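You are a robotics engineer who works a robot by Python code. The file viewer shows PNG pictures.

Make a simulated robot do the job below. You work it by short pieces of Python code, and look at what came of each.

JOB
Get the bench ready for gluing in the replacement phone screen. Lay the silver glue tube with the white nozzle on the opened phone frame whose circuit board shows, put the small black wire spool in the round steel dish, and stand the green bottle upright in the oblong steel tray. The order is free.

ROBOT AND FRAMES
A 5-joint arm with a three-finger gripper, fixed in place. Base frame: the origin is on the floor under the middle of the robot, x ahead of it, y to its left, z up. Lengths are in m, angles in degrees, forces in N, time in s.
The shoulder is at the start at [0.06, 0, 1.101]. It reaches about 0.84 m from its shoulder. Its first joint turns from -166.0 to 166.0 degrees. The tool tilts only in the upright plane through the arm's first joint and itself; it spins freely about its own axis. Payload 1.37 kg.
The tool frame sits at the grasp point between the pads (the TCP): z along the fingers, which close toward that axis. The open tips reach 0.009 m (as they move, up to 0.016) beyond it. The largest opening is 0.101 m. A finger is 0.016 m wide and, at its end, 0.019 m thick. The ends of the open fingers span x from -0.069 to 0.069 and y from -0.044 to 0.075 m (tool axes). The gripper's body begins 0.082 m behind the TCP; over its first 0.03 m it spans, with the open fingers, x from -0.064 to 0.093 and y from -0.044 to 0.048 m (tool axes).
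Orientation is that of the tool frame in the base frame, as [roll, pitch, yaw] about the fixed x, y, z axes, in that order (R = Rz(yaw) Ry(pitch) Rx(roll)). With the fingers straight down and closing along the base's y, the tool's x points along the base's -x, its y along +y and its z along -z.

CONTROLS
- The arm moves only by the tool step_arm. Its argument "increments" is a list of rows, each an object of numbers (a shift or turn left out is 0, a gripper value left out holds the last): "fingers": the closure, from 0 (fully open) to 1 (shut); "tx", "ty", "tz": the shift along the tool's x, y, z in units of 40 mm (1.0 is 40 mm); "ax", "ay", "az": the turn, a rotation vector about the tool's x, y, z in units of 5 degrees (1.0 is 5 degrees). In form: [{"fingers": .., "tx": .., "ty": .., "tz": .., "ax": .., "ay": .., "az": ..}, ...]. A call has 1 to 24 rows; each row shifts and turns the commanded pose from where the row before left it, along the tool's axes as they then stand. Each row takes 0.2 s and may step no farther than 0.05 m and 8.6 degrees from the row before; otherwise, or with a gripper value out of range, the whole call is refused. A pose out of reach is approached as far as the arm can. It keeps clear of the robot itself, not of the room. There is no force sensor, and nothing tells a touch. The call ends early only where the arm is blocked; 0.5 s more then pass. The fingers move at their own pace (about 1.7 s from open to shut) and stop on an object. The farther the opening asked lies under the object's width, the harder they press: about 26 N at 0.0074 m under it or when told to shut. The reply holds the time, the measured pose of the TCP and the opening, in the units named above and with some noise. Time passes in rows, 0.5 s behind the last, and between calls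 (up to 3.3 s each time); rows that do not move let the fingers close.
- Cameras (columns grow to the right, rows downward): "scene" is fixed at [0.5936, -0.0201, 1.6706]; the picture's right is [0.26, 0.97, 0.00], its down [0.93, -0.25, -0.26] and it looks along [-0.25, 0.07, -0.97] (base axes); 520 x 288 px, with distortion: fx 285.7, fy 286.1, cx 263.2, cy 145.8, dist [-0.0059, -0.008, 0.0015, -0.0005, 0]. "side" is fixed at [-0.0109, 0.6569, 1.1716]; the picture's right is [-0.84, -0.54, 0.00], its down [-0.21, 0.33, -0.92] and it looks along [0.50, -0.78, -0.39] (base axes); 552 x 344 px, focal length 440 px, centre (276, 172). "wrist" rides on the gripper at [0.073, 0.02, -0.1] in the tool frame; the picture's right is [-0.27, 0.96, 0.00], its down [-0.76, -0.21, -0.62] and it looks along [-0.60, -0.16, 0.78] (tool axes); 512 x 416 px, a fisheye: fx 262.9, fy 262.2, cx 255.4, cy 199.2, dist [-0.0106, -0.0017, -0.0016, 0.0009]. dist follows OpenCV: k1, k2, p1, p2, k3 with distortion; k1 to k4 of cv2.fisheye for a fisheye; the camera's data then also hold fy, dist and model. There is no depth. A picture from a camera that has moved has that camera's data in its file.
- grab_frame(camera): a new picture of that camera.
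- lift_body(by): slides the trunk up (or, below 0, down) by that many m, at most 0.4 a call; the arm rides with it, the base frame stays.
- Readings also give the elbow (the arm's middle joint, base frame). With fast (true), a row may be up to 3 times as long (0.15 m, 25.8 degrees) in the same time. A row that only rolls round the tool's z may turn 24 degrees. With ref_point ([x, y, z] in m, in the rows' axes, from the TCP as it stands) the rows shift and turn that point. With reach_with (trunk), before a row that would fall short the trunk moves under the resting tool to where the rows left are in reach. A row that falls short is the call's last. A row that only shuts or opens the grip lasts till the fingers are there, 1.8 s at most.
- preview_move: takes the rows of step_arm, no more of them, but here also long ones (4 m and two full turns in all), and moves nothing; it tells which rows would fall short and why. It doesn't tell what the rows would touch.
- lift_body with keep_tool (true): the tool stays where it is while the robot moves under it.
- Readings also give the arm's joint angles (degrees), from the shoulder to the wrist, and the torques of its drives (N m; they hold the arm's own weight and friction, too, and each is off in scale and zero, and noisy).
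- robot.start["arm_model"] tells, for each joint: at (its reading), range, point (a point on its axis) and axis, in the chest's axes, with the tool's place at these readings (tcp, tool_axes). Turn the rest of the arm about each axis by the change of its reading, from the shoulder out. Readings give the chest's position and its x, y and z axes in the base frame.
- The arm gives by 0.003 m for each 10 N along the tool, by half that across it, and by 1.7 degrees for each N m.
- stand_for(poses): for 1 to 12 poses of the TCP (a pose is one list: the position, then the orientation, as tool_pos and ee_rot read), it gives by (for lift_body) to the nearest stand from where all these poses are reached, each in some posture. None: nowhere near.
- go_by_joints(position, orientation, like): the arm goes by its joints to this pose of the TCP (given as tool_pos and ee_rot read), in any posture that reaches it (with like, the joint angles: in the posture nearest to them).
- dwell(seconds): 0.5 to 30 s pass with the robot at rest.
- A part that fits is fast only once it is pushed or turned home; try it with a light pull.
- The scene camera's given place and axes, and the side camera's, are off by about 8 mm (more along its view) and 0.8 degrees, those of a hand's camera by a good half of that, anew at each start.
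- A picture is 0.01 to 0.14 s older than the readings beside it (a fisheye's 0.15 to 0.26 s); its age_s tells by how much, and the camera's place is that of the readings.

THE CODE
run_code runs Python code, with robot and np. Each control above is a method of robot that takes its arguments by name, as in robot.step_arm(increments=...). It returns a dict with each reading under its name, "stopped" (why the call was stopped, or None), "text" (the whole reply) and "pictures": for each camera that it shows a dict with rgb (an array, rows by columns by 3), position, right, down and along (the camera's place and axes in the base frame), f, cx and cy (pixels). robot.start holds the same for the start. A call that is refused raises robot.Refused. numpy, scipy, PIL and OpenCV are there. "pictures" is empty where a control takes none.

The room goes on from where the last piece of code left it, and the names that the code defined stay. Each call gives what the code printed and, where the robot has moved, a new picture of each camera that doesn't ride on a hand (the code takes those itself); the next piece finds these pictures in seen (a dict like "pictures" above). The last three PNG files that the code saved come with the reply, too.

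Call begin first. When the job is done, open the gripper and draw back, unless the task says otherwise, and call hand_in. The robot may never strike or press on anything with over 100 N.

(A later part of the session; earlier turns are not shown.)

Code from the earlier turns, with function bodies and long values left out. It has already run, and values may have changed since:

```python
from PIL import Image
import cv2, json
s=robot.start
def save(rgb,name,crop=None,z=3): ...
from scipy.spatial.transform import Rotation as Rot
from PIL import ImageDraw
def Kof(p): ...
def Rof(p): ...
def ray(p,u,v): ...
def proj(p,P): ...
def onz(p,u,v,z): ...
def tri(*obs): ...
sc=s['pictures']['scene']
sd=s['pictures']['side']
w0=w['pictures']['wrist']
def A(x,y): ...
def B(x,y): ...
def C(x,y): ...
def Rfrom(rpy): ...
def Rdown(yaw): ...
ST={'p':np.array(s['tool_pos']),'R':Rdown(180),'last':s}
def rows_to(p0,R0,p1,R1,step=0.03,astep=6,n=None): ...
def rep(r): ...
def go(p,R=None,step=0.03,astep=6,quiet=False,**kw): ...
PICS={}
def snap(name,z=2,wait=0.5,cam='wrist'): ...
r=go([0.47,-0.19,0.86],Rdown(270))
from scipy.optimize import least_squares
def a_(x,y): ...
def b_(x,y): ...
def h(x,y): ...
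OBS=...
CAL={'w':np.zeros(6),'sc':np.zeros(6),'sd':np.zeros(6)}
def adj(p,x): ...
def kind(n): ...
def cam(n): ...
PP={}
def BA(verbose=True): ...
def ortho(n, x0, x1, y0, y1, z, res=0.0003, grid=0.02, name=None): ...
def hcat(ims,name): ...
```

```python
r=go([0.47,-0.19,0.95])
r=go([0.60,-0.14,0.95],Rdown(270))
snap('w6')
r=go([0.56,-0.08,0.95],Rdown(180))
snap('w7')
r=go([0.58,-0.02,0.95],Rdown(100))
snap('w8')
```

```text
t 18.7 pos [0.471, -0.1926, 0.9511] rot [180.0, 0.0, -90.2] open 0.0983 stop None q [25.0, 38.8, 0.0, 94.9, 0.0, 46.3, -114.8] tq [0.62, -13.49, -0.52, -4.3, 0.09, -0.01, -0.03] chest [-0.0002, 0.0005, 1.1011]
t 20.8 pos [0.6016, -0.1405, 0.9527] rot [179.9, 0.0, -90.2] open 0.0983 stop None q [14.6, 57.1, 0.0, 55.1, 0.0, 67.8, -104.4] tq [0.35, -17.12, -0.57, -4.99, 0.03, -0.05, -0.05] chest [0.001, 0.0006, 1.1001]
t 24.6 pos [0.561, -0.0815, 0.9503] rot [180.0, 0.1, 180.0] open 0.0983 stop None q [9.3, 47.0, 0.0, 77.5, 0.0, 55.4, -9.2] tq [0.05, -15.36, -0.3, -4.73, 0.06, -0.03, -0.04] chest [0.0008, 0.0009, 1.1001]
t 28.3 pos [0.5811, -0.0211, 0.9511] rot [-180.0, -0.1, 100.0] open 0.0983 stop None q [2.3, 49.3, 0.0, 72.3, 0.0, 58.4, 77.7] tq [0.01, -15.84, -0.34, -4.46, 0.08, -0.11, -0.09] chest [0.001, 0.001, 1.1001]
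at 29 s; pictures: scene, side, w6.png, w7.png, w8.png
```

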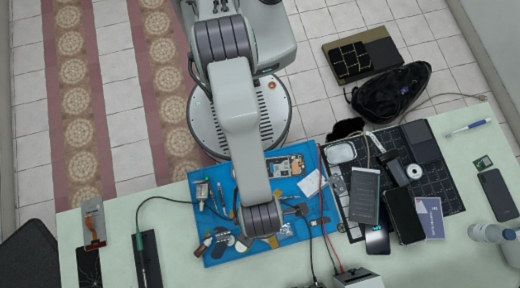

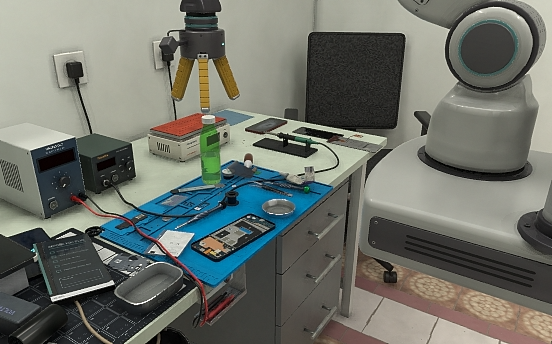

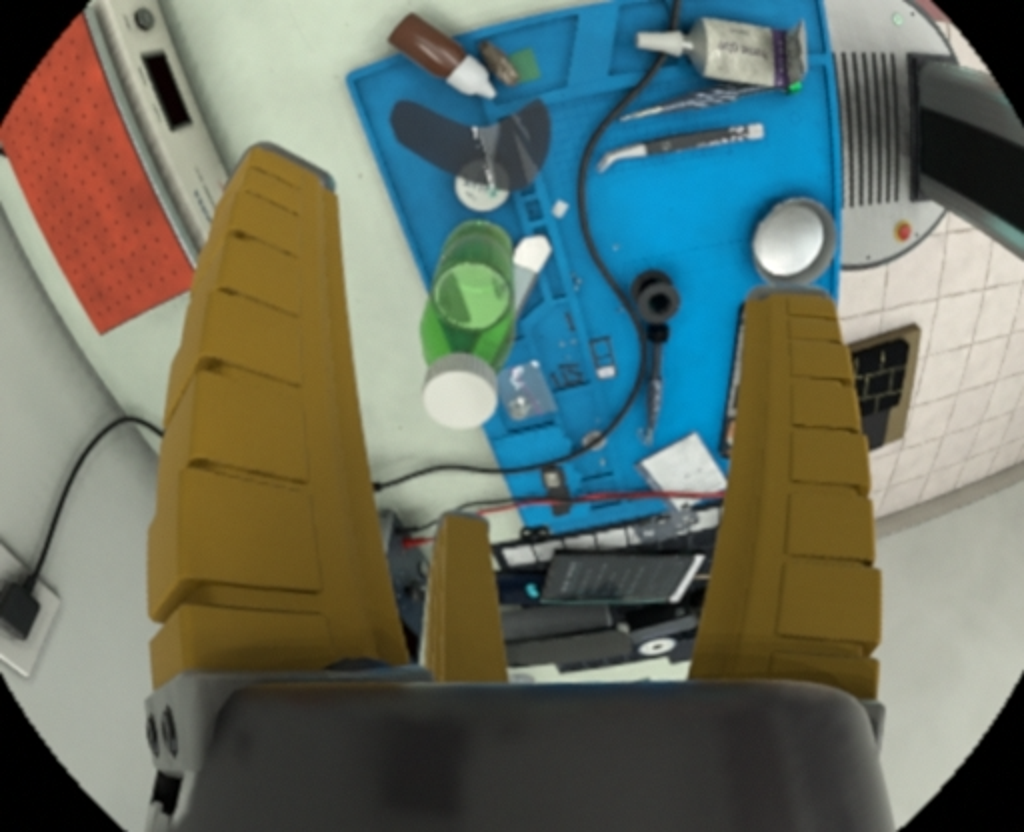

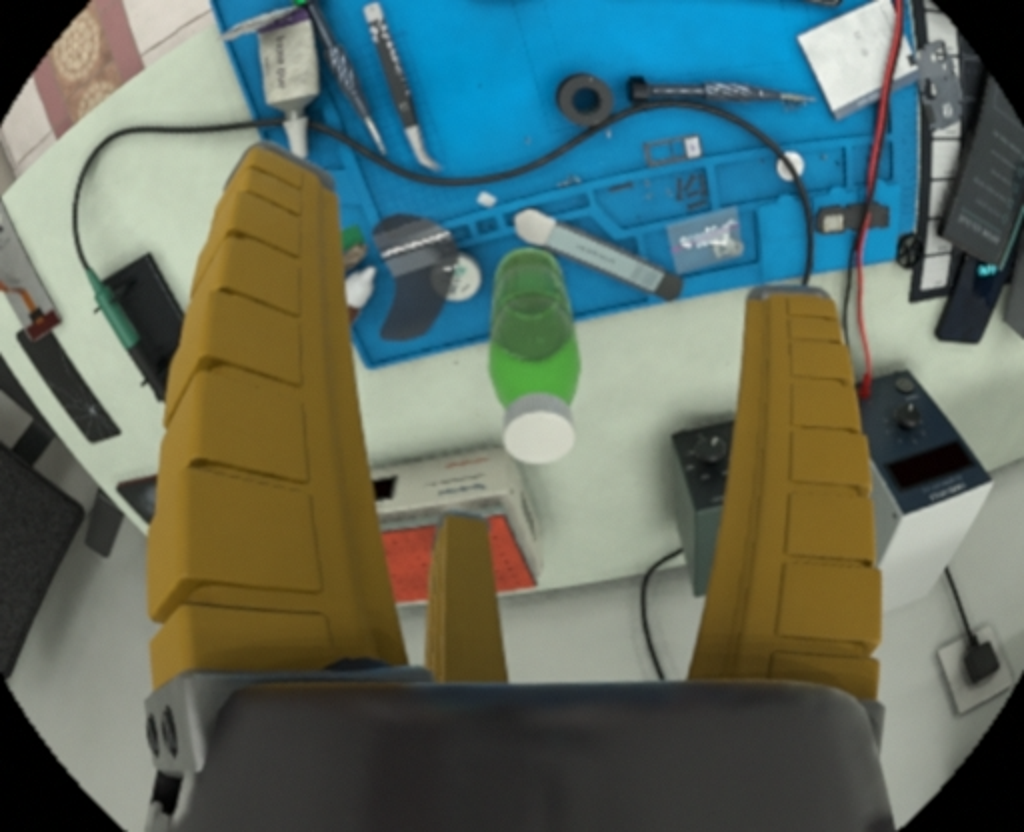

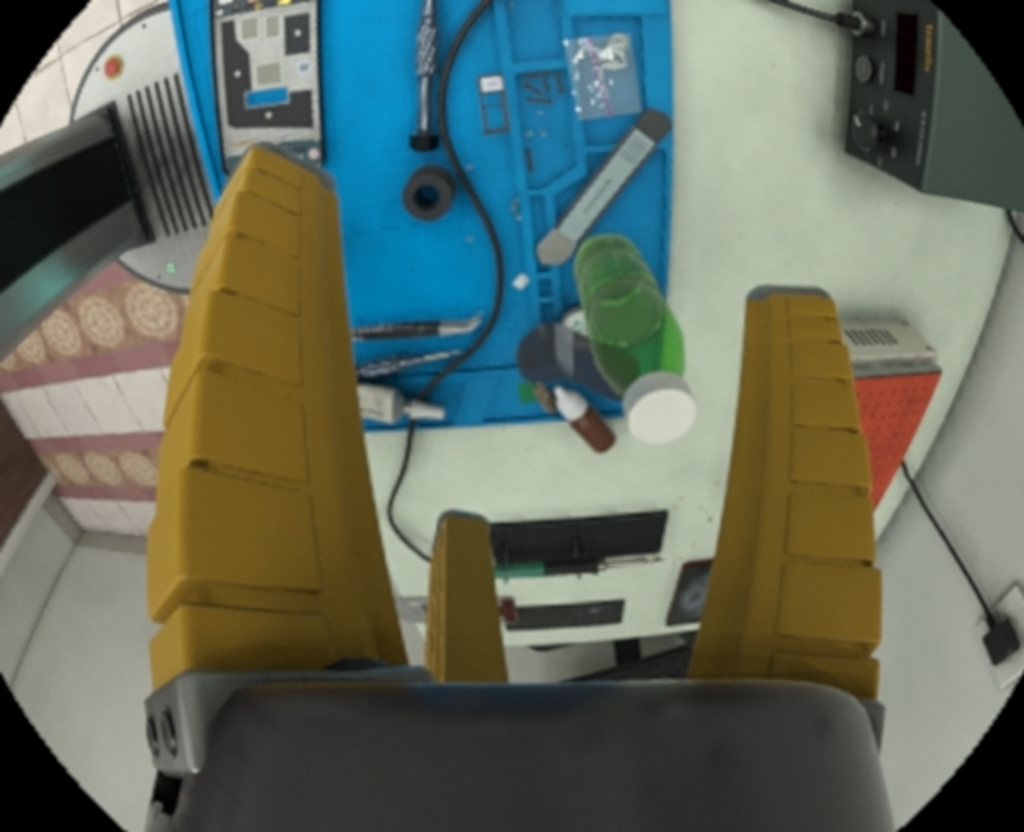

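```python
OBS['cap'].update(w6=h(460,399),w7=h(539,438),w8=h(661,415))
OBS['spool'].update(w6=h(657,301),w7=h(584,101),w8=h(427,197))
OBS['chip'].update(w6=h(561,209),w7=h(486,199),w8=h(521,282))
OBS['chip2'].update(w6=h(606,373),w7=h(693,147),w8=h(491,83))
OBS['matc3'].update(w6=h(346,75),w7=h(368,370))
OBS['paper'].update(w6=h(698,433),w7=h(797,39))
OBS['paper2'].update(w6=h(639,465),w7=h(837,118))
OBS['noz'].update(w6=h(637,40),w8=h(444,414))
OBS['twz'].update(w6=h(764,131),w7=h(371,4))
PT=BA()
hcat([ortho(n,0.60,0.68,-0.13,-0.05,PT['cap'][2],res=0.0002,grid=0.01) for n in ['w6','w7','w8']],'a.png')
r=go([0.45,0.15,0.96],Rdown(180))
r=go([0.44,0.27,0.88],Rdown(180))
snap('w9')
r=go([0.44,0.27,0.88],Rdown(100))
snap('w10')
```

```text
{'w': array([ 0.0005,  0.0005,  0.0007, -0.0017, -0.0018,  0.0002]), 'sc': array([ 0.0019, -0.0007, -0.001 , -0.0045, -0.0011,  0.0018]), 'sd': array([ 0.0014, -0.0001, -0.0032, -0.0075,  0.0118, -0.0074])}
matc2 [ 0.3765 -0.2278  0.7247] {'w0': 1.3, 'w1': 0.4, 'w2': 0.4, 'w3': 0.3, 'w4': 0.2, 'w5': 0.5, 'sc': 0.2, 'sd': 0.2}
matc3 [ 0.6816 -0.231   0.7249] {'w2': 0.6, 'w3': 0.3, 'w4': 0.4, 'w5': 0.1, 'sc': 0.5, 'sd': 0.2, 'w6': 0.1, 'w7': 0.1}
matc1 [0.3751 0.2197 0.7246] {'w0': 0.8, 'w1': 0.3, 'w2': 1.9, 'sc': 0.3, 'sd': 0.2}
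green [ 0.4144 -0.1658  0.7332] {'w0': 0.5, 'w2': 0.5, 'w3': 0.2, 'w4': 0.3, 'w5': 0.4, 'sc': 0.2, 'sd': 0.8}
noz [ 0.5122 -0.2036  0.7391] {'w2': 0.8, 'w3': 0.4, 'w4': 0.3, 'w5': 0.3, 'sc': 0.1, 'w6': 0.2, 'w8': 0.1}
spool [ 0.53   -0.0309  0.7424] {'w1': 2.1, 'w2': 0.3, 'w5': 0.7, 'sc': 0.2, 'sd': 1.0, 'w6': 0.9, 'w7': 0.7, 'w8': 0.3}
chip [ 0.5801 -0.1044  0.7224] {'w1': 0.3, 'w2': 0.2, 'w3': 0.4, 'w5': 0.7, 'sc': 0.2, 'sd': 0.3, 'w6': 0.4, 'w7': 0.5, 'w8': 0.3}
twz [ 0.4355 -0.1325  0.7242] {'w2': 0.7, 'w3': 0.3, 'w4': 0.4, 'w5': 0.1, 'sc': 0.2, 'w6': 0.1, 'w7': 0.2}
paper [0.508  0.1162 0.7261] {'w0': 0.2, 'w1': 0.2, 'w2': 1.0, 'w3': 1.1, 'w5': 0.4, 'sc': 0.3, 'sd': 0.3, 'w6': 1.4, 'w7': 0.1}
paper2 [0.5614 0.1392 0.7273] {'w0': 1.3, 'w1': 0.4, 'w2': 0.2, 'w3': 0.8, 'w5': 0.8, 'sc': 0.2, 'sd': 1.2, 'w6': 0.4, 'w7': 1.8}
cap [ 0.6387 -0.0914  0.8862] {'w2': 0.1, 'sc': 0.5, 'sd': 0.6, 'w6': 0.2, 'w7': 0.2, 'w8': 0.4}
chip2 [0.5744 0.0326 0.7232] {'w1': 0.4, 'w3': 0.1, 'sc': 0.2, 'sd': 0.1, 'w6': 0.7, 'w7': 0.3, 'w8': 0.0}
gsq [ 0.5774 -0.2015  0.7235] {'w2': 0.4, 'w3': 0.2, 'w4': 0.2}
t 32.9 pos [0.4494, 0.1486, 0.9602] rot [-180.0, 0.1, 179.8] open 0.0983 stop None q [-20.8, 32.9, 0.0, 104.6, 0.0, 42.2, 20.9] tq [0.44, -12.24, -0.39, -3.87, 0.04, -0.07, -0.02] chest [-0.0001, -0.0002, 1.1016]
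t 34.4 pos [0.4371, 0.2685, 0.8786] rot [-180.0, 0.0, 179.8] open 0.0983 stop None q [-35.3, 47.8, 0.0, 94.6, 0.0, 37.5, 35.4] tq [0.58, -14.96, -0.35, -3.31, 0.06, -0.18, -0.08] chest [-0.0001, 0.0003, 1.1016]
t 38.0 pos [0.441, 0.2696, 0.878] rot [180.0, 0.0, 100.0] open 0.0983 stop None q [-35.1, 48.4, 0.0, 93.2, 0.0, 38.5, 115.1] tq [0.15, -14.94, -0.58, -3.44, 0.04, -0.18, 0.02] chest [-0.0, 0.0003, 1.1016]
at 38 s; pictures: scene, side, a.png, w9.png, w10.png
```

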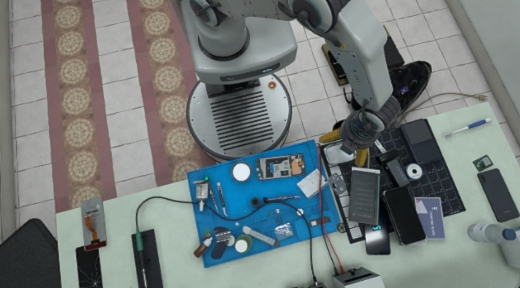

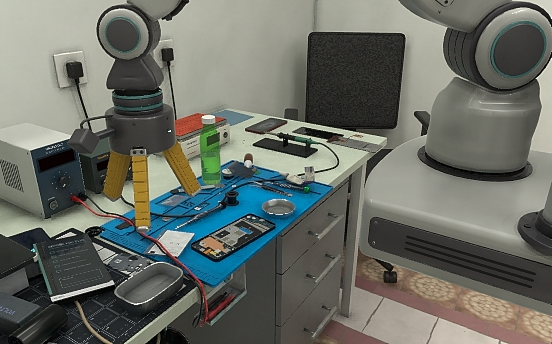

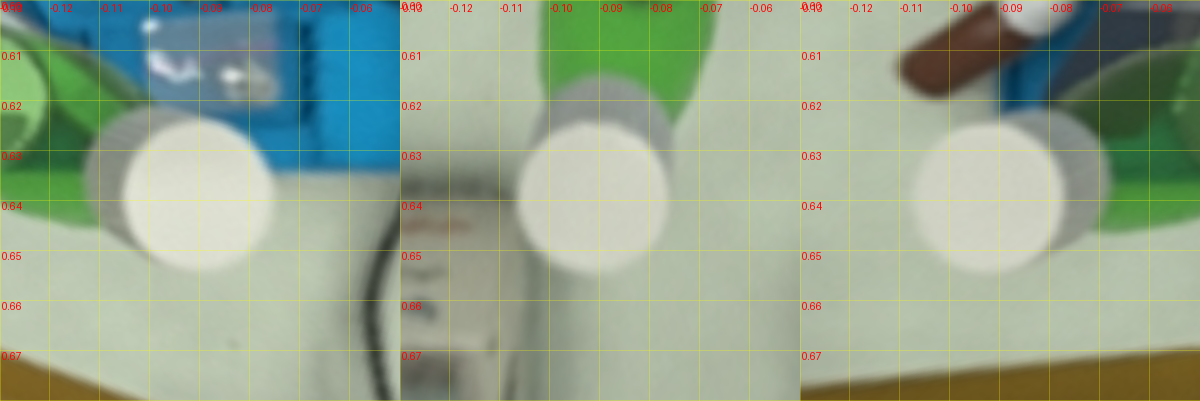

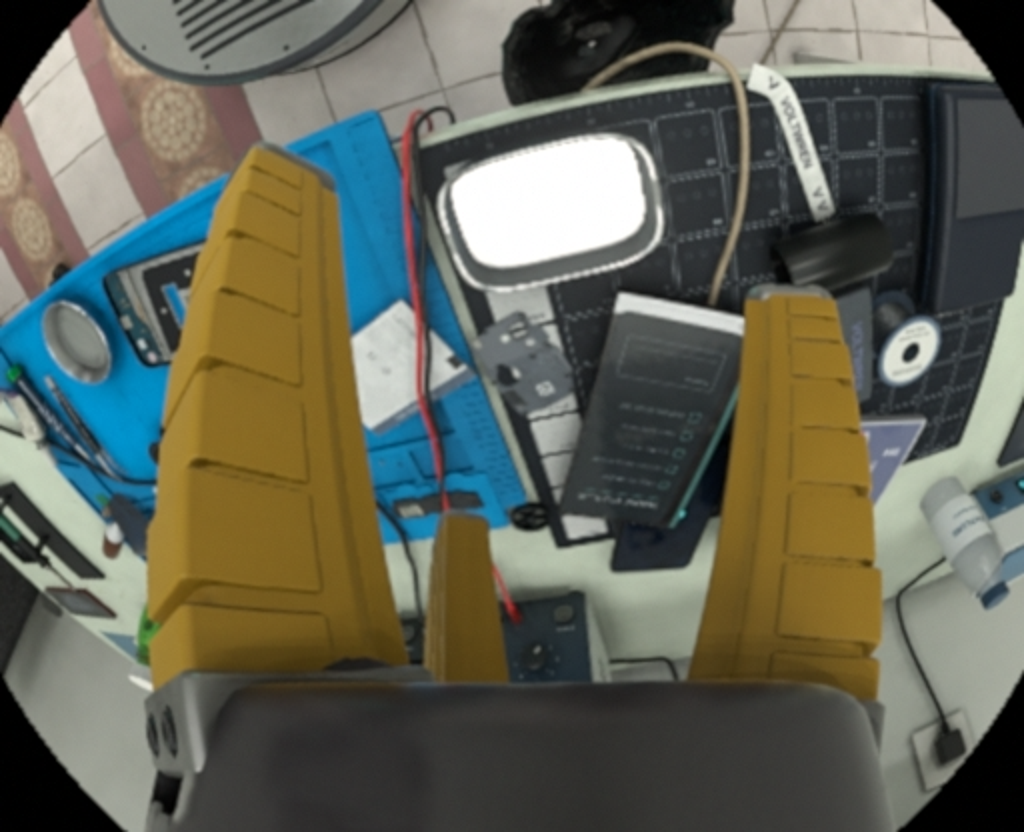

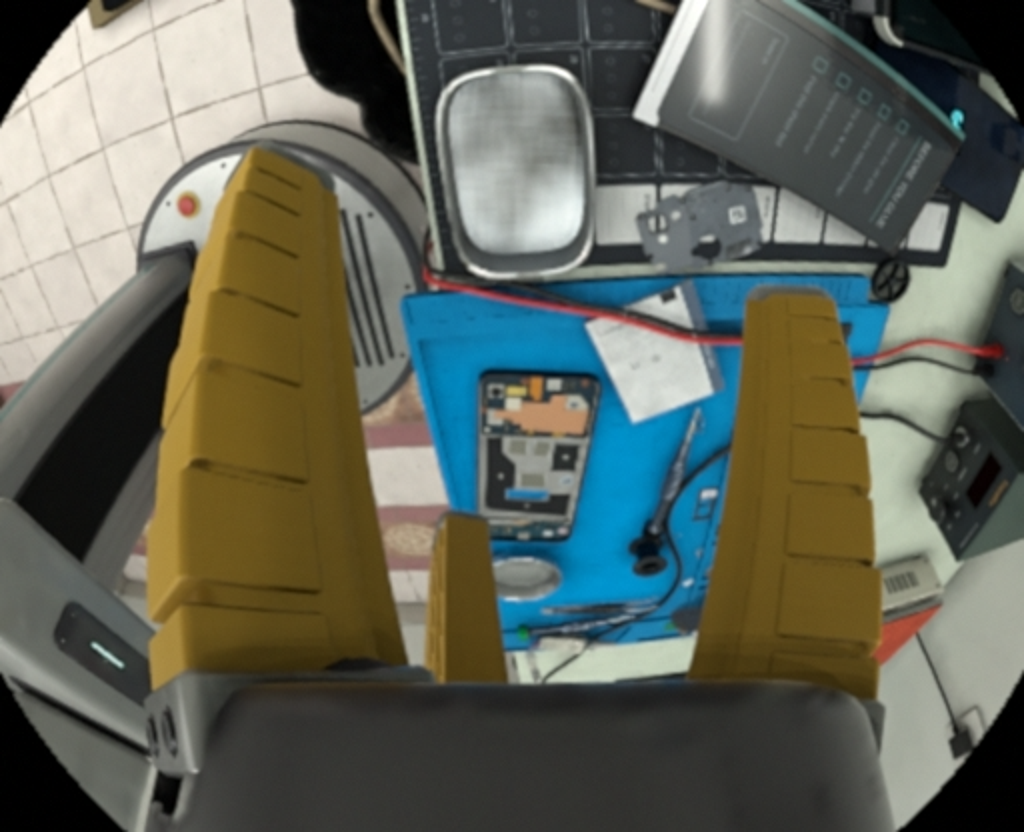

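```python
OBS['matc1'].update(w9=h(377,110),w10=h(401,296))
OBS['paper'].update(w10=h(633,422))
OBS['chip2'].update(w10=h(708,495))
OBS['green'].update(w9=h(14,373),w10=h(524,633))
OBS['logo']=dict(w9=h(545,388),w10=h(738,214),w0=h(544,346))
OBS['wheel']=dict(w9=h(528,516),w10=h(890,279),w1=h(721,386),w7=h(909,250),sc=a_(907,590))
PT=BA(False);print(PT['logo'],PT['wheel'],PT['cap'],CAL['w'])
hcat([ortho(n,0.37,0.51,0.21,0.36,0.745,res=0.0003,grid=0.01) for n in ['w9','w10','sd']],'a.png')
def grip(f,n=1):
    r=robot.step_arm(increments=[dict(fingers=float(f))]*n); ST['last']=r; rep(r); return r
go([0.36,0.30,0.96],Rdown(147))
ims=[];ims2=[]
for f in [0,0.4,0.6,0.8,1.0]:
    grip(f); robot.dwell(seconds=0.6)
    p=robot.grab_frame(camera='side')['pictures']['side']; PICS['sd_f%d'%(f*10)]=p
    c=proj(cam('sd'),ST['p'])[0]
    ims.append(Image.fromarray(p['rgb']).crop((int(c[0]-70),int(c[1]-110),int(c[0]+70),int(c[1]+30))).resize((420,420),Image.BICUBIC))
    p=robot.grab_frame(camera='wrist')['pictures']['wrist']; PICS['w_f%d'%(f*10)]=p
    ims2.append(Image.fromarray(p['rgb']))
hcat(ims,'b.png');hcat(ims2[1:],'c.png')
```

```text
[0.5619 0.2538 0.7214] [0.6775 0.2149 0.7243] [ 0.6386 -0.0916  0.8866] [ 0.0006  0.0005  0.0007 -0.0028 -0.0023  0.0011]
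t 40.5 pos [0.3609, 0.3017, 0.9582] rot [179.6, 0.1, 147.0] open 0.0983 stop None q [-44.7, 33.9, 0.0, 102.9, 0.0, 42.8, 77.8] tq [0.1, -12.6, -0.47, -3.94, 0.06, -0.12, -0.04] chest [-0.0004, 0.0003, 1.1016]
t 40.7 pos [0.361, 0.3019, 0.9581] rot [179.6, 0.1, 147.0] open 0.0983 stop None q [-44.7, 34.0, 0.0, 102.9, 0.0, 42.8, 77.8] tq [0.26, -12.22, -0.51, -4.22, 0.06, -0.08, 0.06] chest [-0.0004, 0.0003, 1.1016]
t 42.5 pos [0.3611, 0.3016, 0.9584] rot [179.8, 0.2, 146.9] open 0.0594 stop None q [-44.7, 33.9, 0.0, 102.9, 0.0, 42.9, 77.8] tq [0.25, -12.86, -0.43, -3.81, 0.05, -0.13, -0.01] chest [-0.0004, 0.0003, 1.1016]
t 44.1 pos [0.3605, 0.3016, 0.9581] rot [179.8, 0.2, 146.9] open 0.04 stop None q [-44.8, 33.9, 0.0, 102.9, 0.0, 42.9, 77.9] tq [0.15, -12.82, -0.58, -3.92, 0.06, -0.14, -0.01] chest [-0.0004, 0.0003, 1.1016]
t 45.5 pos [0.3611, 0.3013, 0.9578] rot [179.8, 0.2, 146.9] open 0.0194 stop None q [-44.7, 34.0, 0.0, 102.9, 0.0, 42.9, 77.8] tq [0.11, -12.75, -0.34, -3.85, 0.07, -0.12, -0.02] chest [-0.0004, 0.0003, 1.1016]
t 47.2 pos [0.3606, 0.3014, 0.9585] rot [179.9, 0.2, 146.9] open 0.0 stop None q [-44.7, 33.9, 0.0, 102.9, 0.0, 43.0, 77.9] tq [0.38, -12.63, -0.34, -3.92, 0.05, -0.13, -0.01] chest [-0.0004, 0.0003, 1.1016]
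at 48 s; pictures: scene, side, a.png
```

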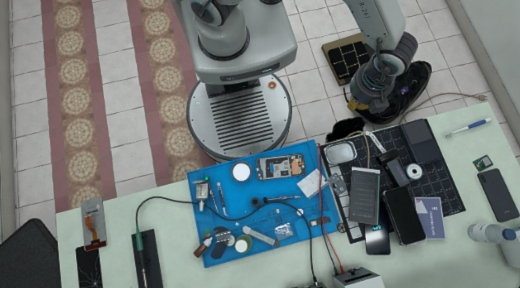

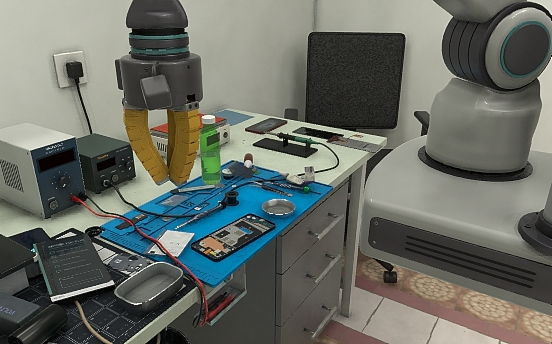

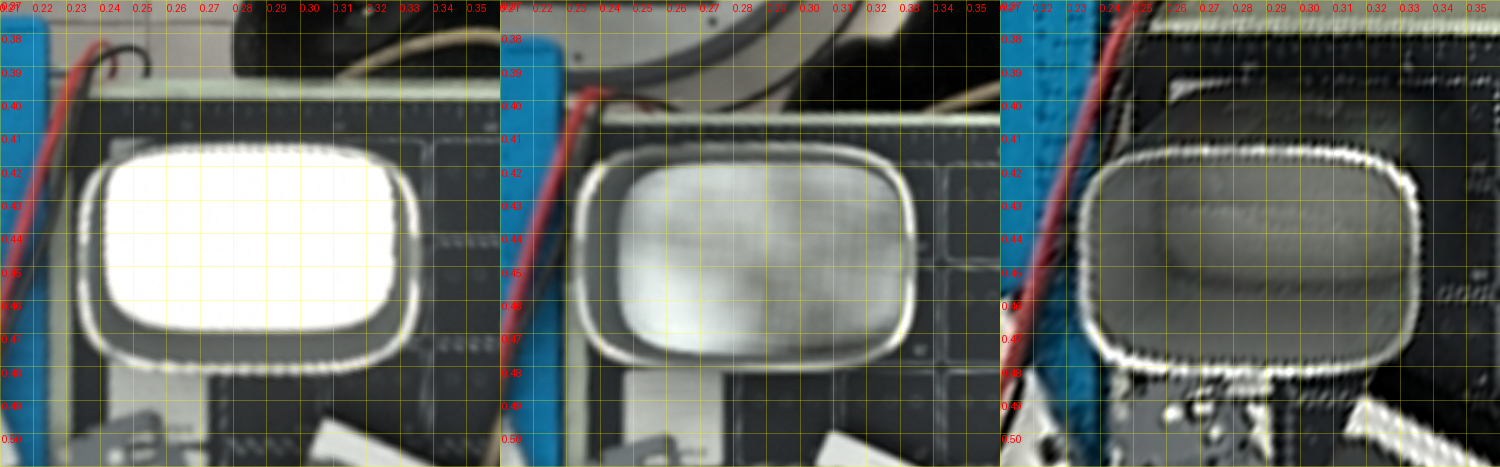

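View /workdir/runs/start0/b.png

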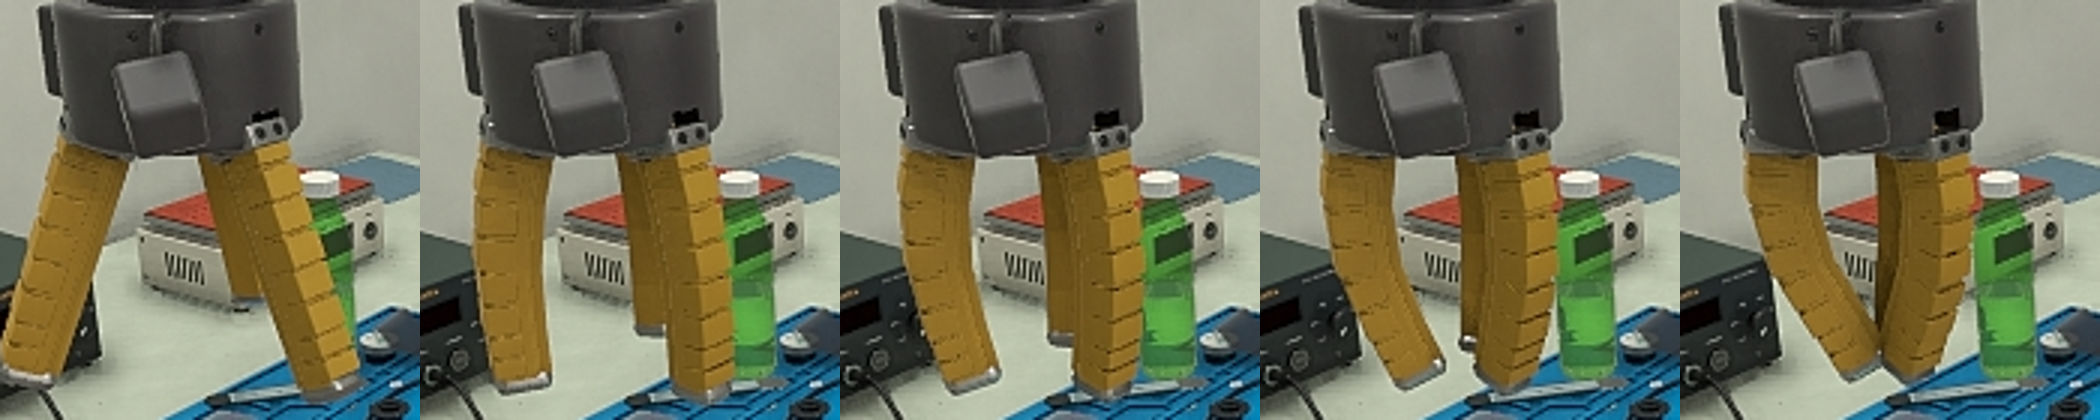

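View /workdir/runs/start0/c.png

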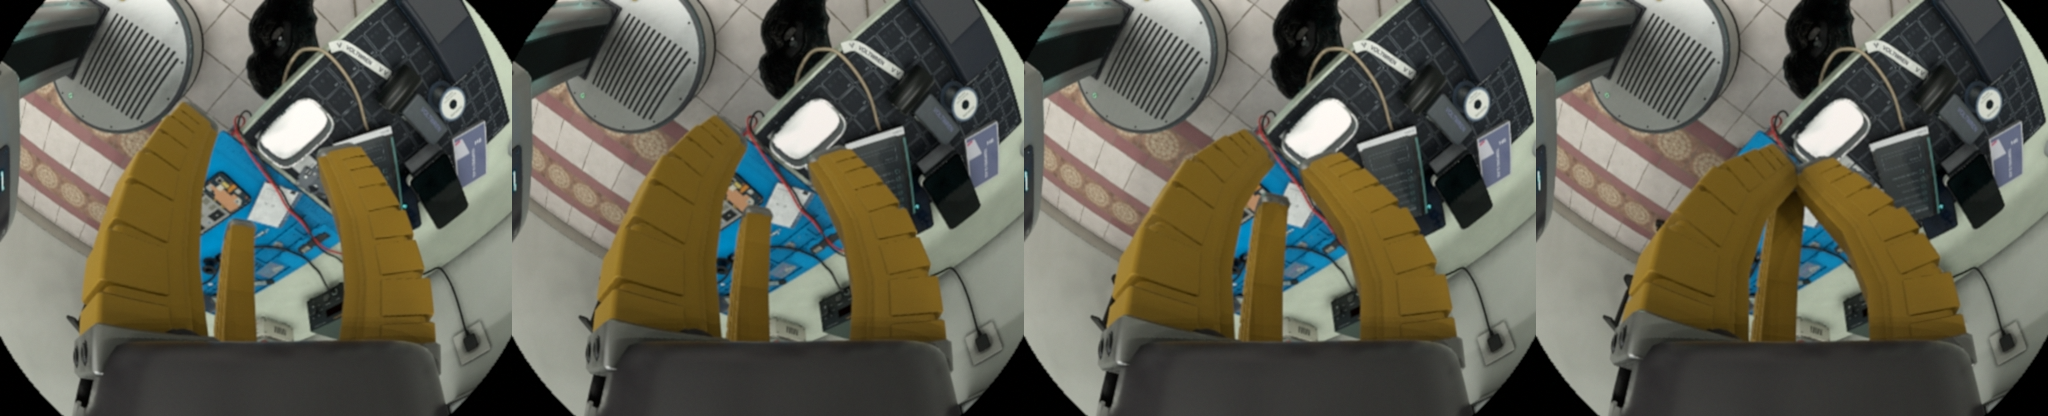

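```python
def plane(n,O,eu,ev,u0,u1,v0,v1,res=0.0003,grid=0.01):
    us=np.arange(u0,u1,res);vs=np.arange(v0,v1,res);V,U=np.meshgrid(vs,us,indexing='ij')
    P=np.array(O)+U.reshape(-1,1)*np.array(eu)+V.reshape(-1,1)*np.array(ev)
    uv=proj(cam(n),P).reshape(*U.shape,2).astype(np.float32)
    im=Image.fromarray(cv2.remap(PICS[n]['rgb'],uv[...,0],uv[...,1],cv2.INTER_CUBIC));d=ImageDraw.Draw(im,'RGBA')
    for x in np.arange(np.ceil(v0/grid-1e-6)*grid,v1,grid): d.line([(0,(x-v0)/res),(im.width,(x-v0)/res)],fill=(0,255,255,70)); d.text((2,(x-v0)/res),'%d'%round(x*1000),fill=(255,0,0))
    for y in np.arange(np.ceil(u0/grid-1e-6)*grid,u1,grid): d.line([((y-u0)/res,0),((y-u0)/res,im.height)],fill=(0,255,255,70)); d.text(((y-u0)/res,2),'%d'%round(y*1000),fill=(255,0,0))
    return im
r=ST['last'];Rt=Rfrom(r['ee_rot']);O=np.array([0.3609,0.3016,0.9582])
hcat([plane('sd_f%d'%f,O,-Rt[:,1],Rt[:,2],-0.08,0.02,-0.1,0.03,res=0.00028) for f in [0,4,6,8,10]],'a.png')
# bottle profile from side camera and wrist
c=PT['cap']
ims=[]
for n in ['sd','w2','w7','w6']:
    d=c-cam(n)['position'];d[2]=0;d/=np.linalg.norm(d);eu=np.array([d[1],-d[0],0])
    ims.append(plane(n,[c[0],c[1],0],eu,[0,0,-1],-0.05,0.05,-0.91,-0.70,res=0.0003))
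hcat(ims,'b.png')
```

```text
at 48 s; pictures: a.png, b.png
```

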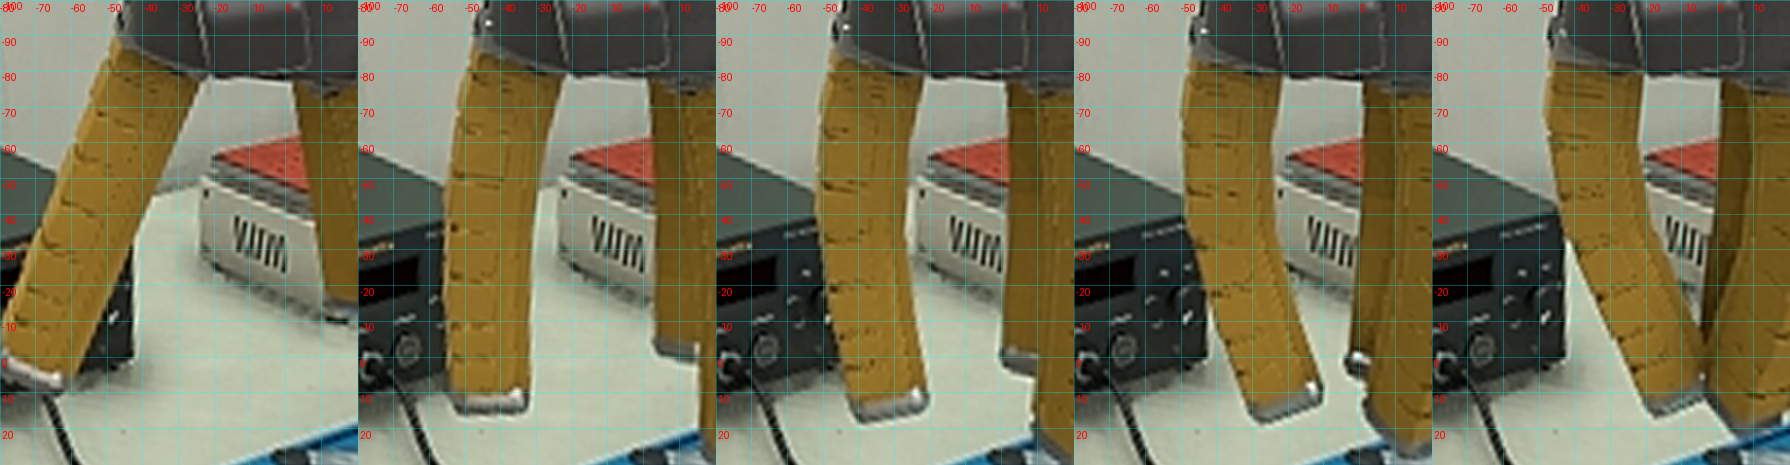

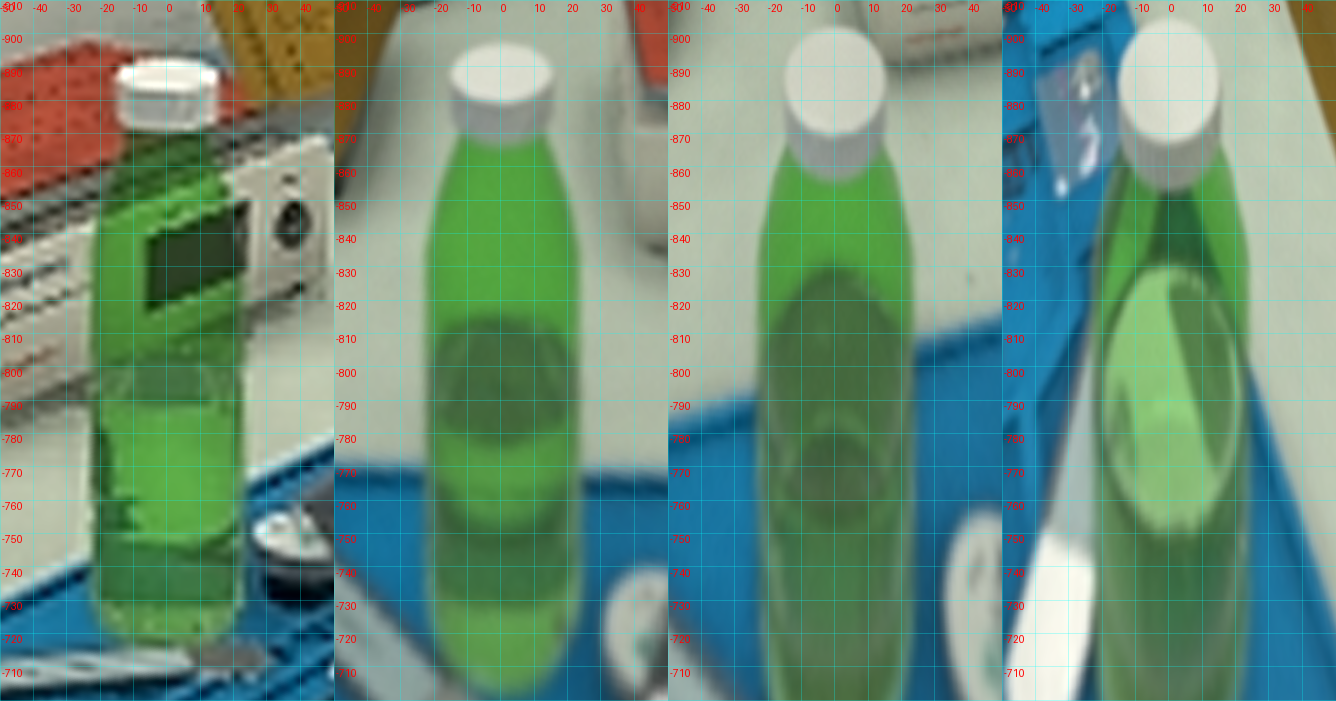

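```python
hcat([ortho(n,0.39,0.50,0.22,0.35,0.722,res=0.0003,grid=0.01) for n in ['w9','w10','w1']],'a.png')
def meas(n=3):
    rs=[robot.dwell(seconds=0.5) for i in range(n)]
    ST['last']=rs[-1]
    return np.mean([r['tool_pos'] for r in rs],0),Rot.from_matrix([Rfrom(r['ee_rot']) for r in rs]).mean().as_matrix()
def settle():
    p,R=meas(2); print('meas',p,'err mm',(p-ST['p'])*1000,'rot err',np.degrees(Rot.from_matrix(ST['R'].T@R).as_rotvec()))
    return p,R
def fix():
    tp,tR=ST['p'].copy(),ST['R'].copy()
    p,R=settle(); ST['p']=p;ST['R']=R; go(tp,tR,quiet=True); return settle()
grip(0)
go([0.50,0.05,0.97],Rdown(180))
go([0.6387,-0.0914,0.925],Rdown(180))
settle()
snap('w11')
```

```text
t 49.2 pos [0.3612, 0.3016, 0.9584] rot [-180.0, 0.1, 146.9] open 0.0986 stop None q [-44.7, 34.1, 0.0, 102.6, 0.0, 43.3, 77.8] tq [0.2, -12.67, -0.5, -3.82, 0.08, -0.16, 0.0] chest [-0.0004, 0.0003, 1.1016]
t 52.4 pos [0.5, 0.0519, 0.9712] rot [-179.9, -0.1, -180.0] open 0.0986 stop None q [-6.6, 35.5, 0.0, 96.2, 0.0, 48.4, 6.6] tq [0.42, -13.41, -0.45, -3.95, 0.06, -0.13, -0.02] chest [-0.0, -0.0005, 1.1016]
t 54.4 pos [0.6388, -0.093, 0.9266] rot [180.0, -0.3, 180.0] open 0.0986 stop None q [9.2, 66.9, 0.0, 39.4, 0.0, 73.9, -9.1] tq [0.01, -18.93, -0.5, -4.78, 0.08, -0.16, 0.01] chest [0.0007, -0.0001, 1.1015]
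meas [ 0.6391 -0.0927  0.9268] err mm [ 0.4 -1.3  1.8] rot err [0.  0.2 0. ]
at 56 s; pictures: scene, side, a.png, w11.png
```

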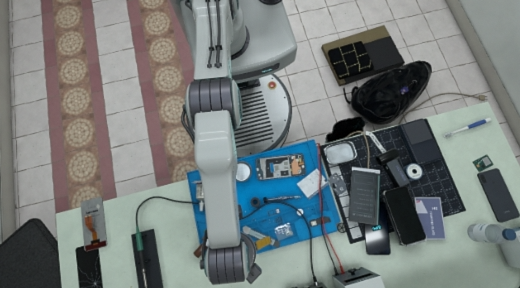

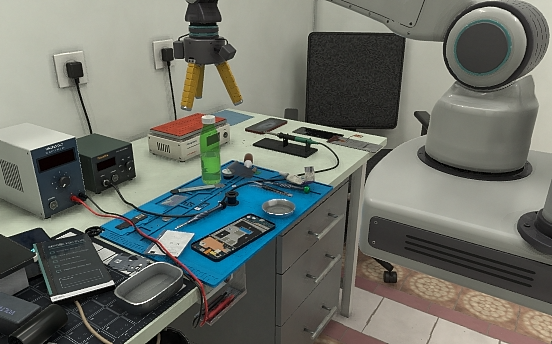

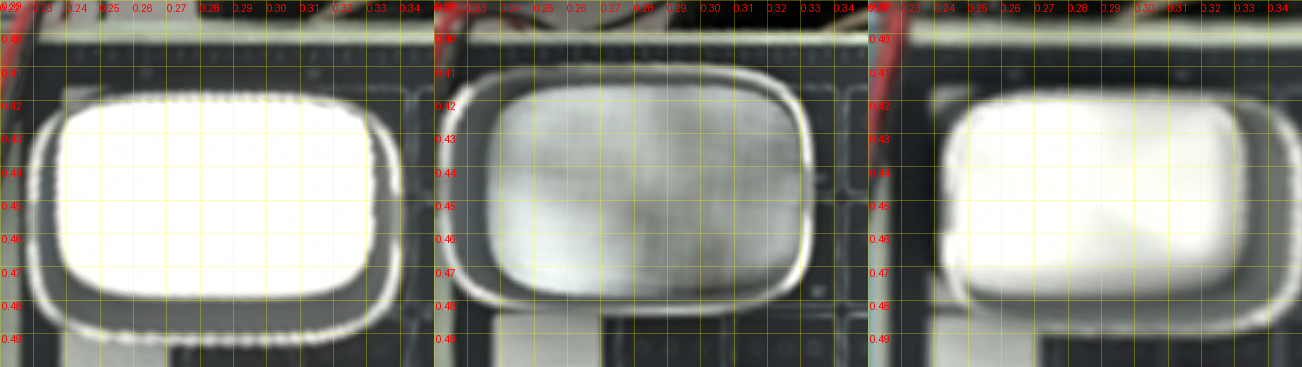

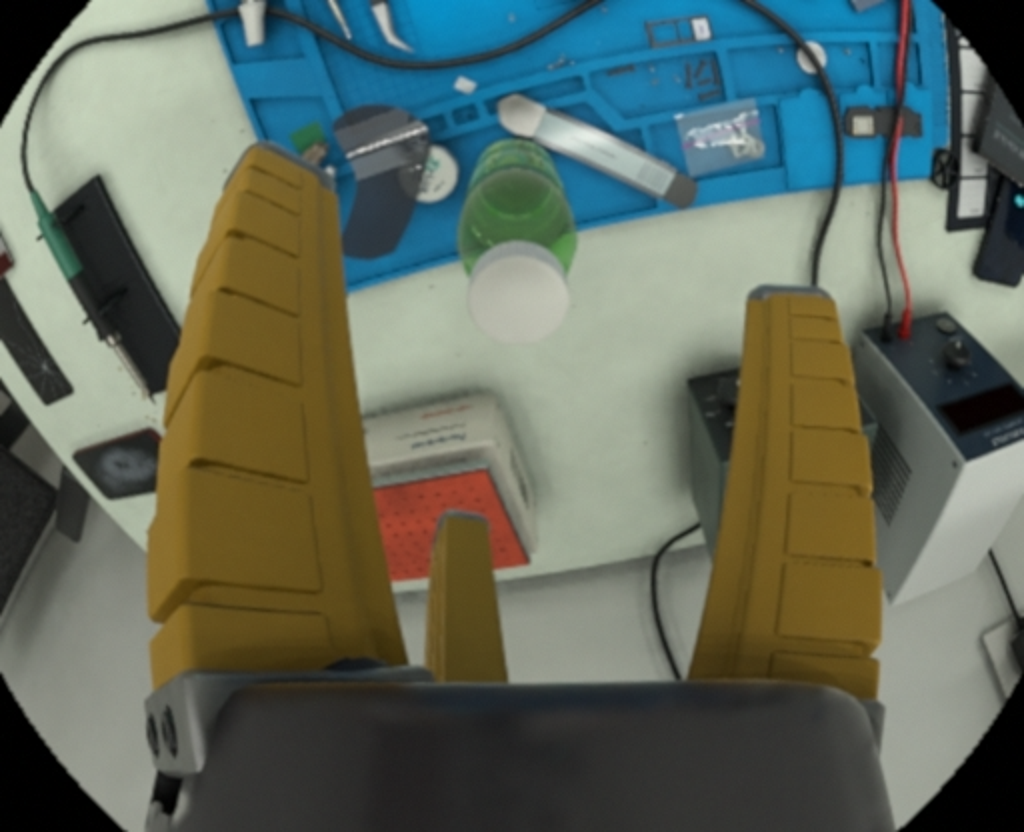

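```python
print(onz(cam('w11'),*h(519,298),0.8868))
go([0.6387,-0.0914,0.87],step=0.02)
fix()
go([0.6387,-0.0914,0.832],step=0.012)
settle()
snap('w12')
```

```text
[ 0.6382 -0.0905  0.8868]
t 56.9 pos [0.6385, -0.0922, 0.8693] rot [180.0, -0.2, 180.0] open 0.0986 stop None q [9.1, 70.9, 0.0, 42.5, 0.0, 66.7, -9.1] tq [0.2, -18.67, -0.56, -4.76, 0.06, -0.17, -0.02] chest [0.0008, -0.0001, 1.1015]
meas [ 0.6385 -0.0922  0.8695] err mm [-0.2  -0.8  -0.55] rot err [0.  0.2 0. ]
meas [ 0.6394 -0.0933  0.8723] err mm [ 0.7 -1.9  2.3] rot err [ 0.1    -0.3     0.0003]
t 60.6 pos [0.6398, -0.0905, 0.8311] rot [-179.9, 0.3, -180.0] open 0.0986 stop None q [8.9, 74.6, 0.0, 42.6, 0.0, 62.5, -8.8] tq [-0.14, -19.5, -0.45, -4.56, 0.08, -0.17, 0.02] chest [0.0009, -0.0001, 1.1015]
meas [ 0.6398 -0.0905  0.8316] err mm [ 1.1   0.85 -0.45] rot err [ 0.1    -0.3     0.0003]
at 62 s; pictures: scene, side, w12.png
```

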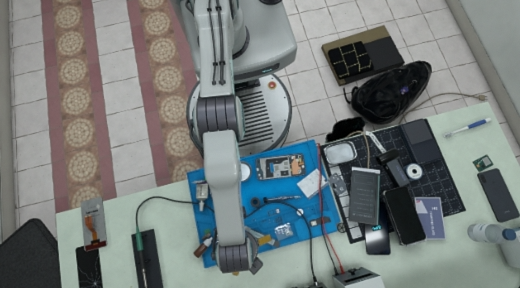

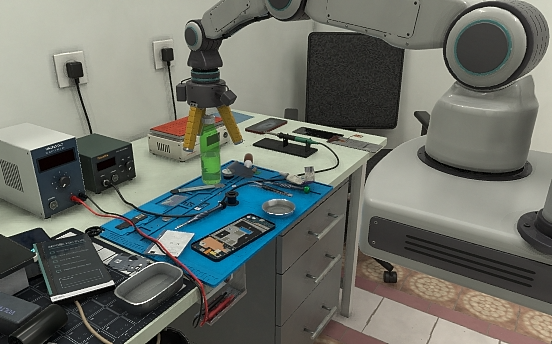

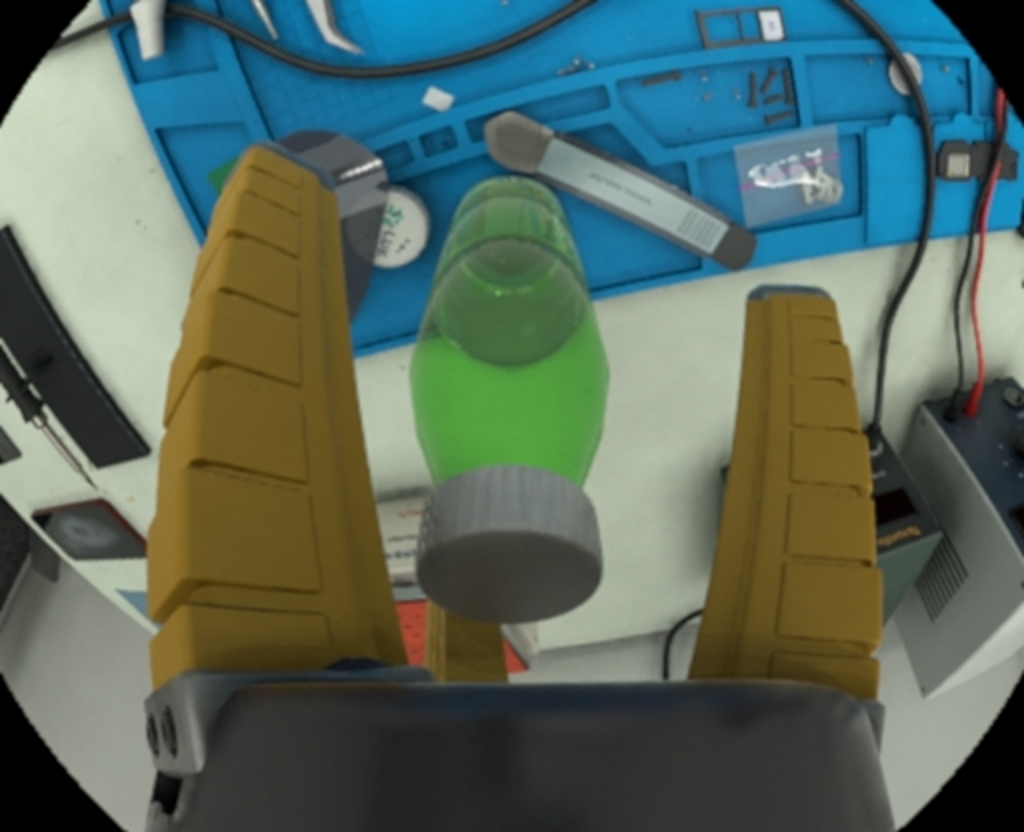

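```python
grip(0.42)
r=robot.step_arm(increments=[dict(fingers=f) for f in [0.47,0.51,0.55,0.59,0.62,0.62,0.62]]);rep(r)
pg,Rg=settle()
snap('w13')
go([0.6387,-0.0914,0.862],step=0.008)
settle()
snap('w14')
```

```text
t 63.3 pos [0.6419, -0.0905, 0.8324] rot [-179.9, 0.3, 179.9] open 0.0576 stop None q [8.9, 74.8, 0.0, 42.1, 0.0, 62.8, -8.8] tq [0.29, -18.66, -0.57, -4.66, 0.03, -0.13, 0.0] chest [0.0008, -0.0001, 1.1015]
t 65.4 pos [0.6418, -0.0902, 0.8329] rot [-179.9, 0.2, 179.9] open 0.0398 stop None q [8.9, 74.9, 0.0, 41.8, 0.0, 63.2, -8.8] tq [-0.16, -18.03, -0.53, -4.14, 0.08, -0.24, -0.03] chest [0.0006, -0.0001, 1.1015]
meas [ 0.6417 -0.0902  0.8329] err mm [3.  1.2 0.9] rot err [ 0.1002 -0.1999  0.1002]
t 68.1 pos [0.6393, -0.0903, 0.8649] rot [-179.9, 0.2, 179.9] open 0.0395 stop None q [9.0, 71.5, 0.0, 42.6, 0.0, 65.7, -8.9] tq [0.27, -18.83, -0.36, -5.3, 0.05, 0.01, -0.02] chest [0.0008, -0.0001, 1.1015]
meas [ 0.6404 -0.0906  0.8637] err mm [1.7 0.8 1.7] rot err [ 0.1002 -0.1999  0.1002]
at 70 s; pictures: scene, side, w13.png, w14.png
```

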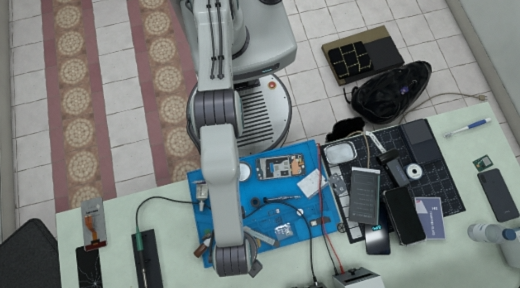

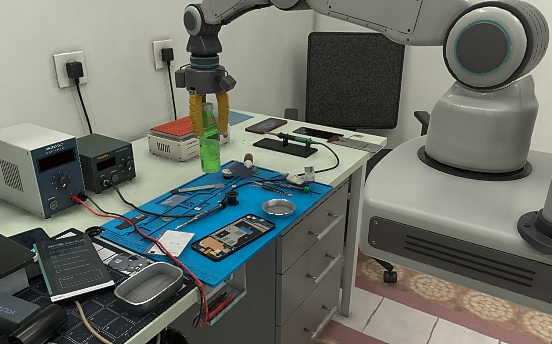

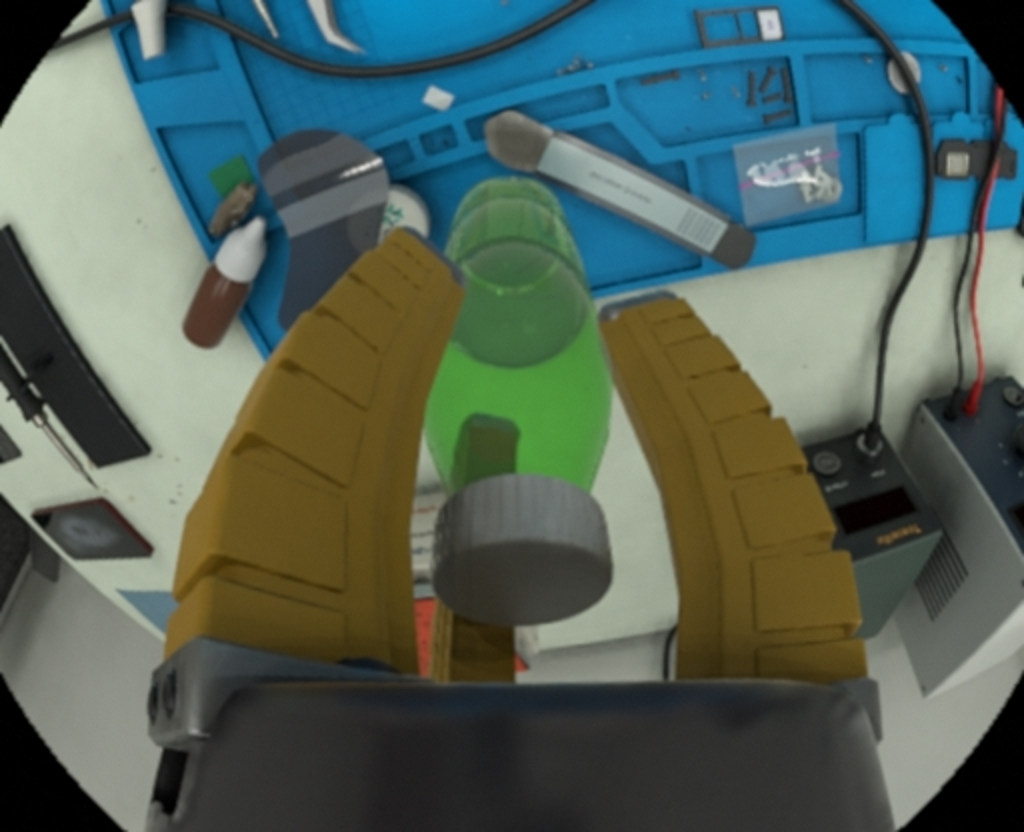

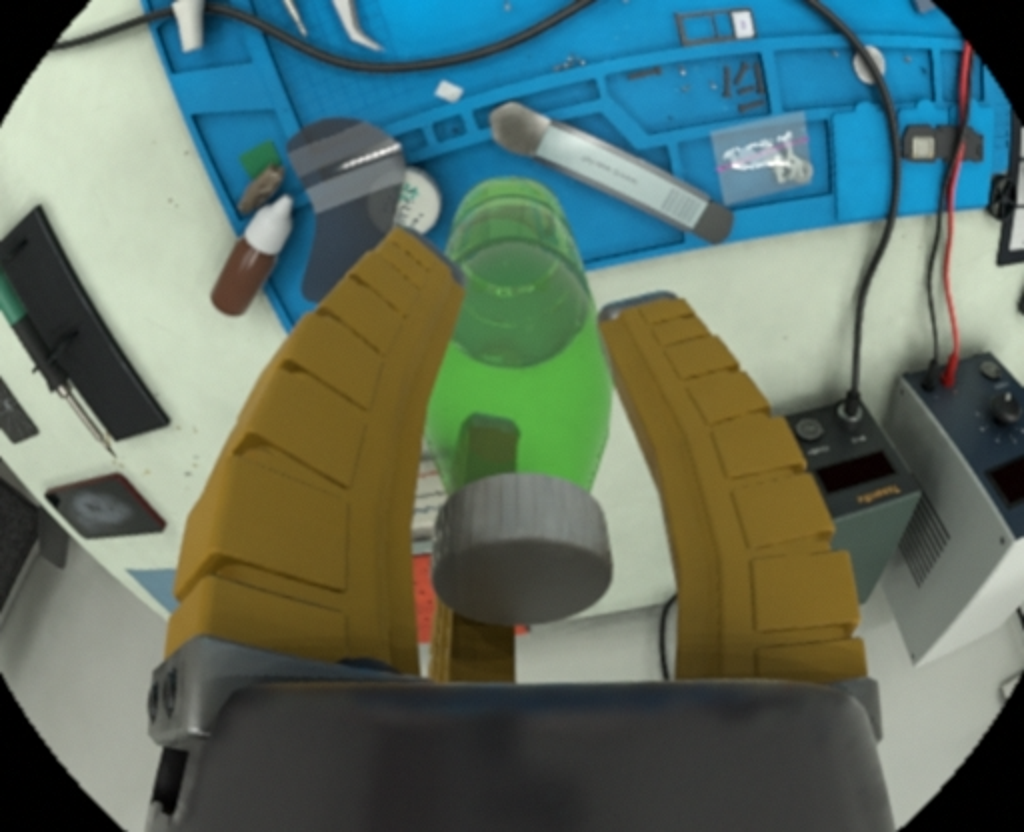

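```python
go([0.625,-0.085,0.94],step=0.015)
go([0.50,0.10,0.95],step=0.02)
go([0.4475,0.2845,0.93],step=0.02)
go([0.4475,0.2845,0.875],step=0.012)
settle()
snap('w15')
p=robot.grab_frame(camera='side')['pictures']['side'];PICS['sd1']=p
save(p['rgb'],'a.png',(80,130,240,330),5)
```

```text
t 71.1 pos [0.6255, -0.084, 0.9421] rot [-179.9, 0.2, -180.0] open 0.0395 stop None q [8.5, 60.7, 0.0, 49.7, 0.0, 69.4, -8.4] tq [0.04, -17.83, -0.45, -5.21, 0.06, -0.03, 0.01] chest [0.0007, -0.0001, 1.1015]
t 74.0 pos [0.4999, 0.1001, 0.9502] rot [180.0, 0.2, 179.9] open 0.0395 stop None q [-12.9, 38.5, 0.0, 95.7, 0.0, 45.6, 12.9] tq [-0.21, -14.66, -0.6, -4.08, 0.05, -0.12, 0.04] chest [-0.0001, 0.0009, 1.101]
t 76.4 pos [0.4479, 0.2862, 0.9303] rot [-180.0, 0.1, 179.9] open 0.0395 stop None q [-36.3, 44.4, 0.0, 88.0, 0.0, 47.5, 36.3] tq [0.73, -15.9, -0.59, -4.02, 0.06, -0.22, -0.06] chest [0.0005, 0.0013, 1.1005]
t 77.8 pos [0.4461, 0.2833, 0.8741] rot [-180.0, 0.1, 179.9] open 0.0395 stop None q [-36.0, 50.4, 0.0, 89.6, 0.0, 39.8, 36.1] tq [0.45, -15.8, -0.35, -3.53, 0.08, -0.17, -0.05] chest [0.0006, 0.0013, 1.1005]
meas [0.4462 0.2825 0.8747] err mm [-1.3  -1.95 -0.3 ] rot err [ 0.0001 -0.1     0.1   ]
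at 79 s; pictures: scene, side, w15.png, a.png
```

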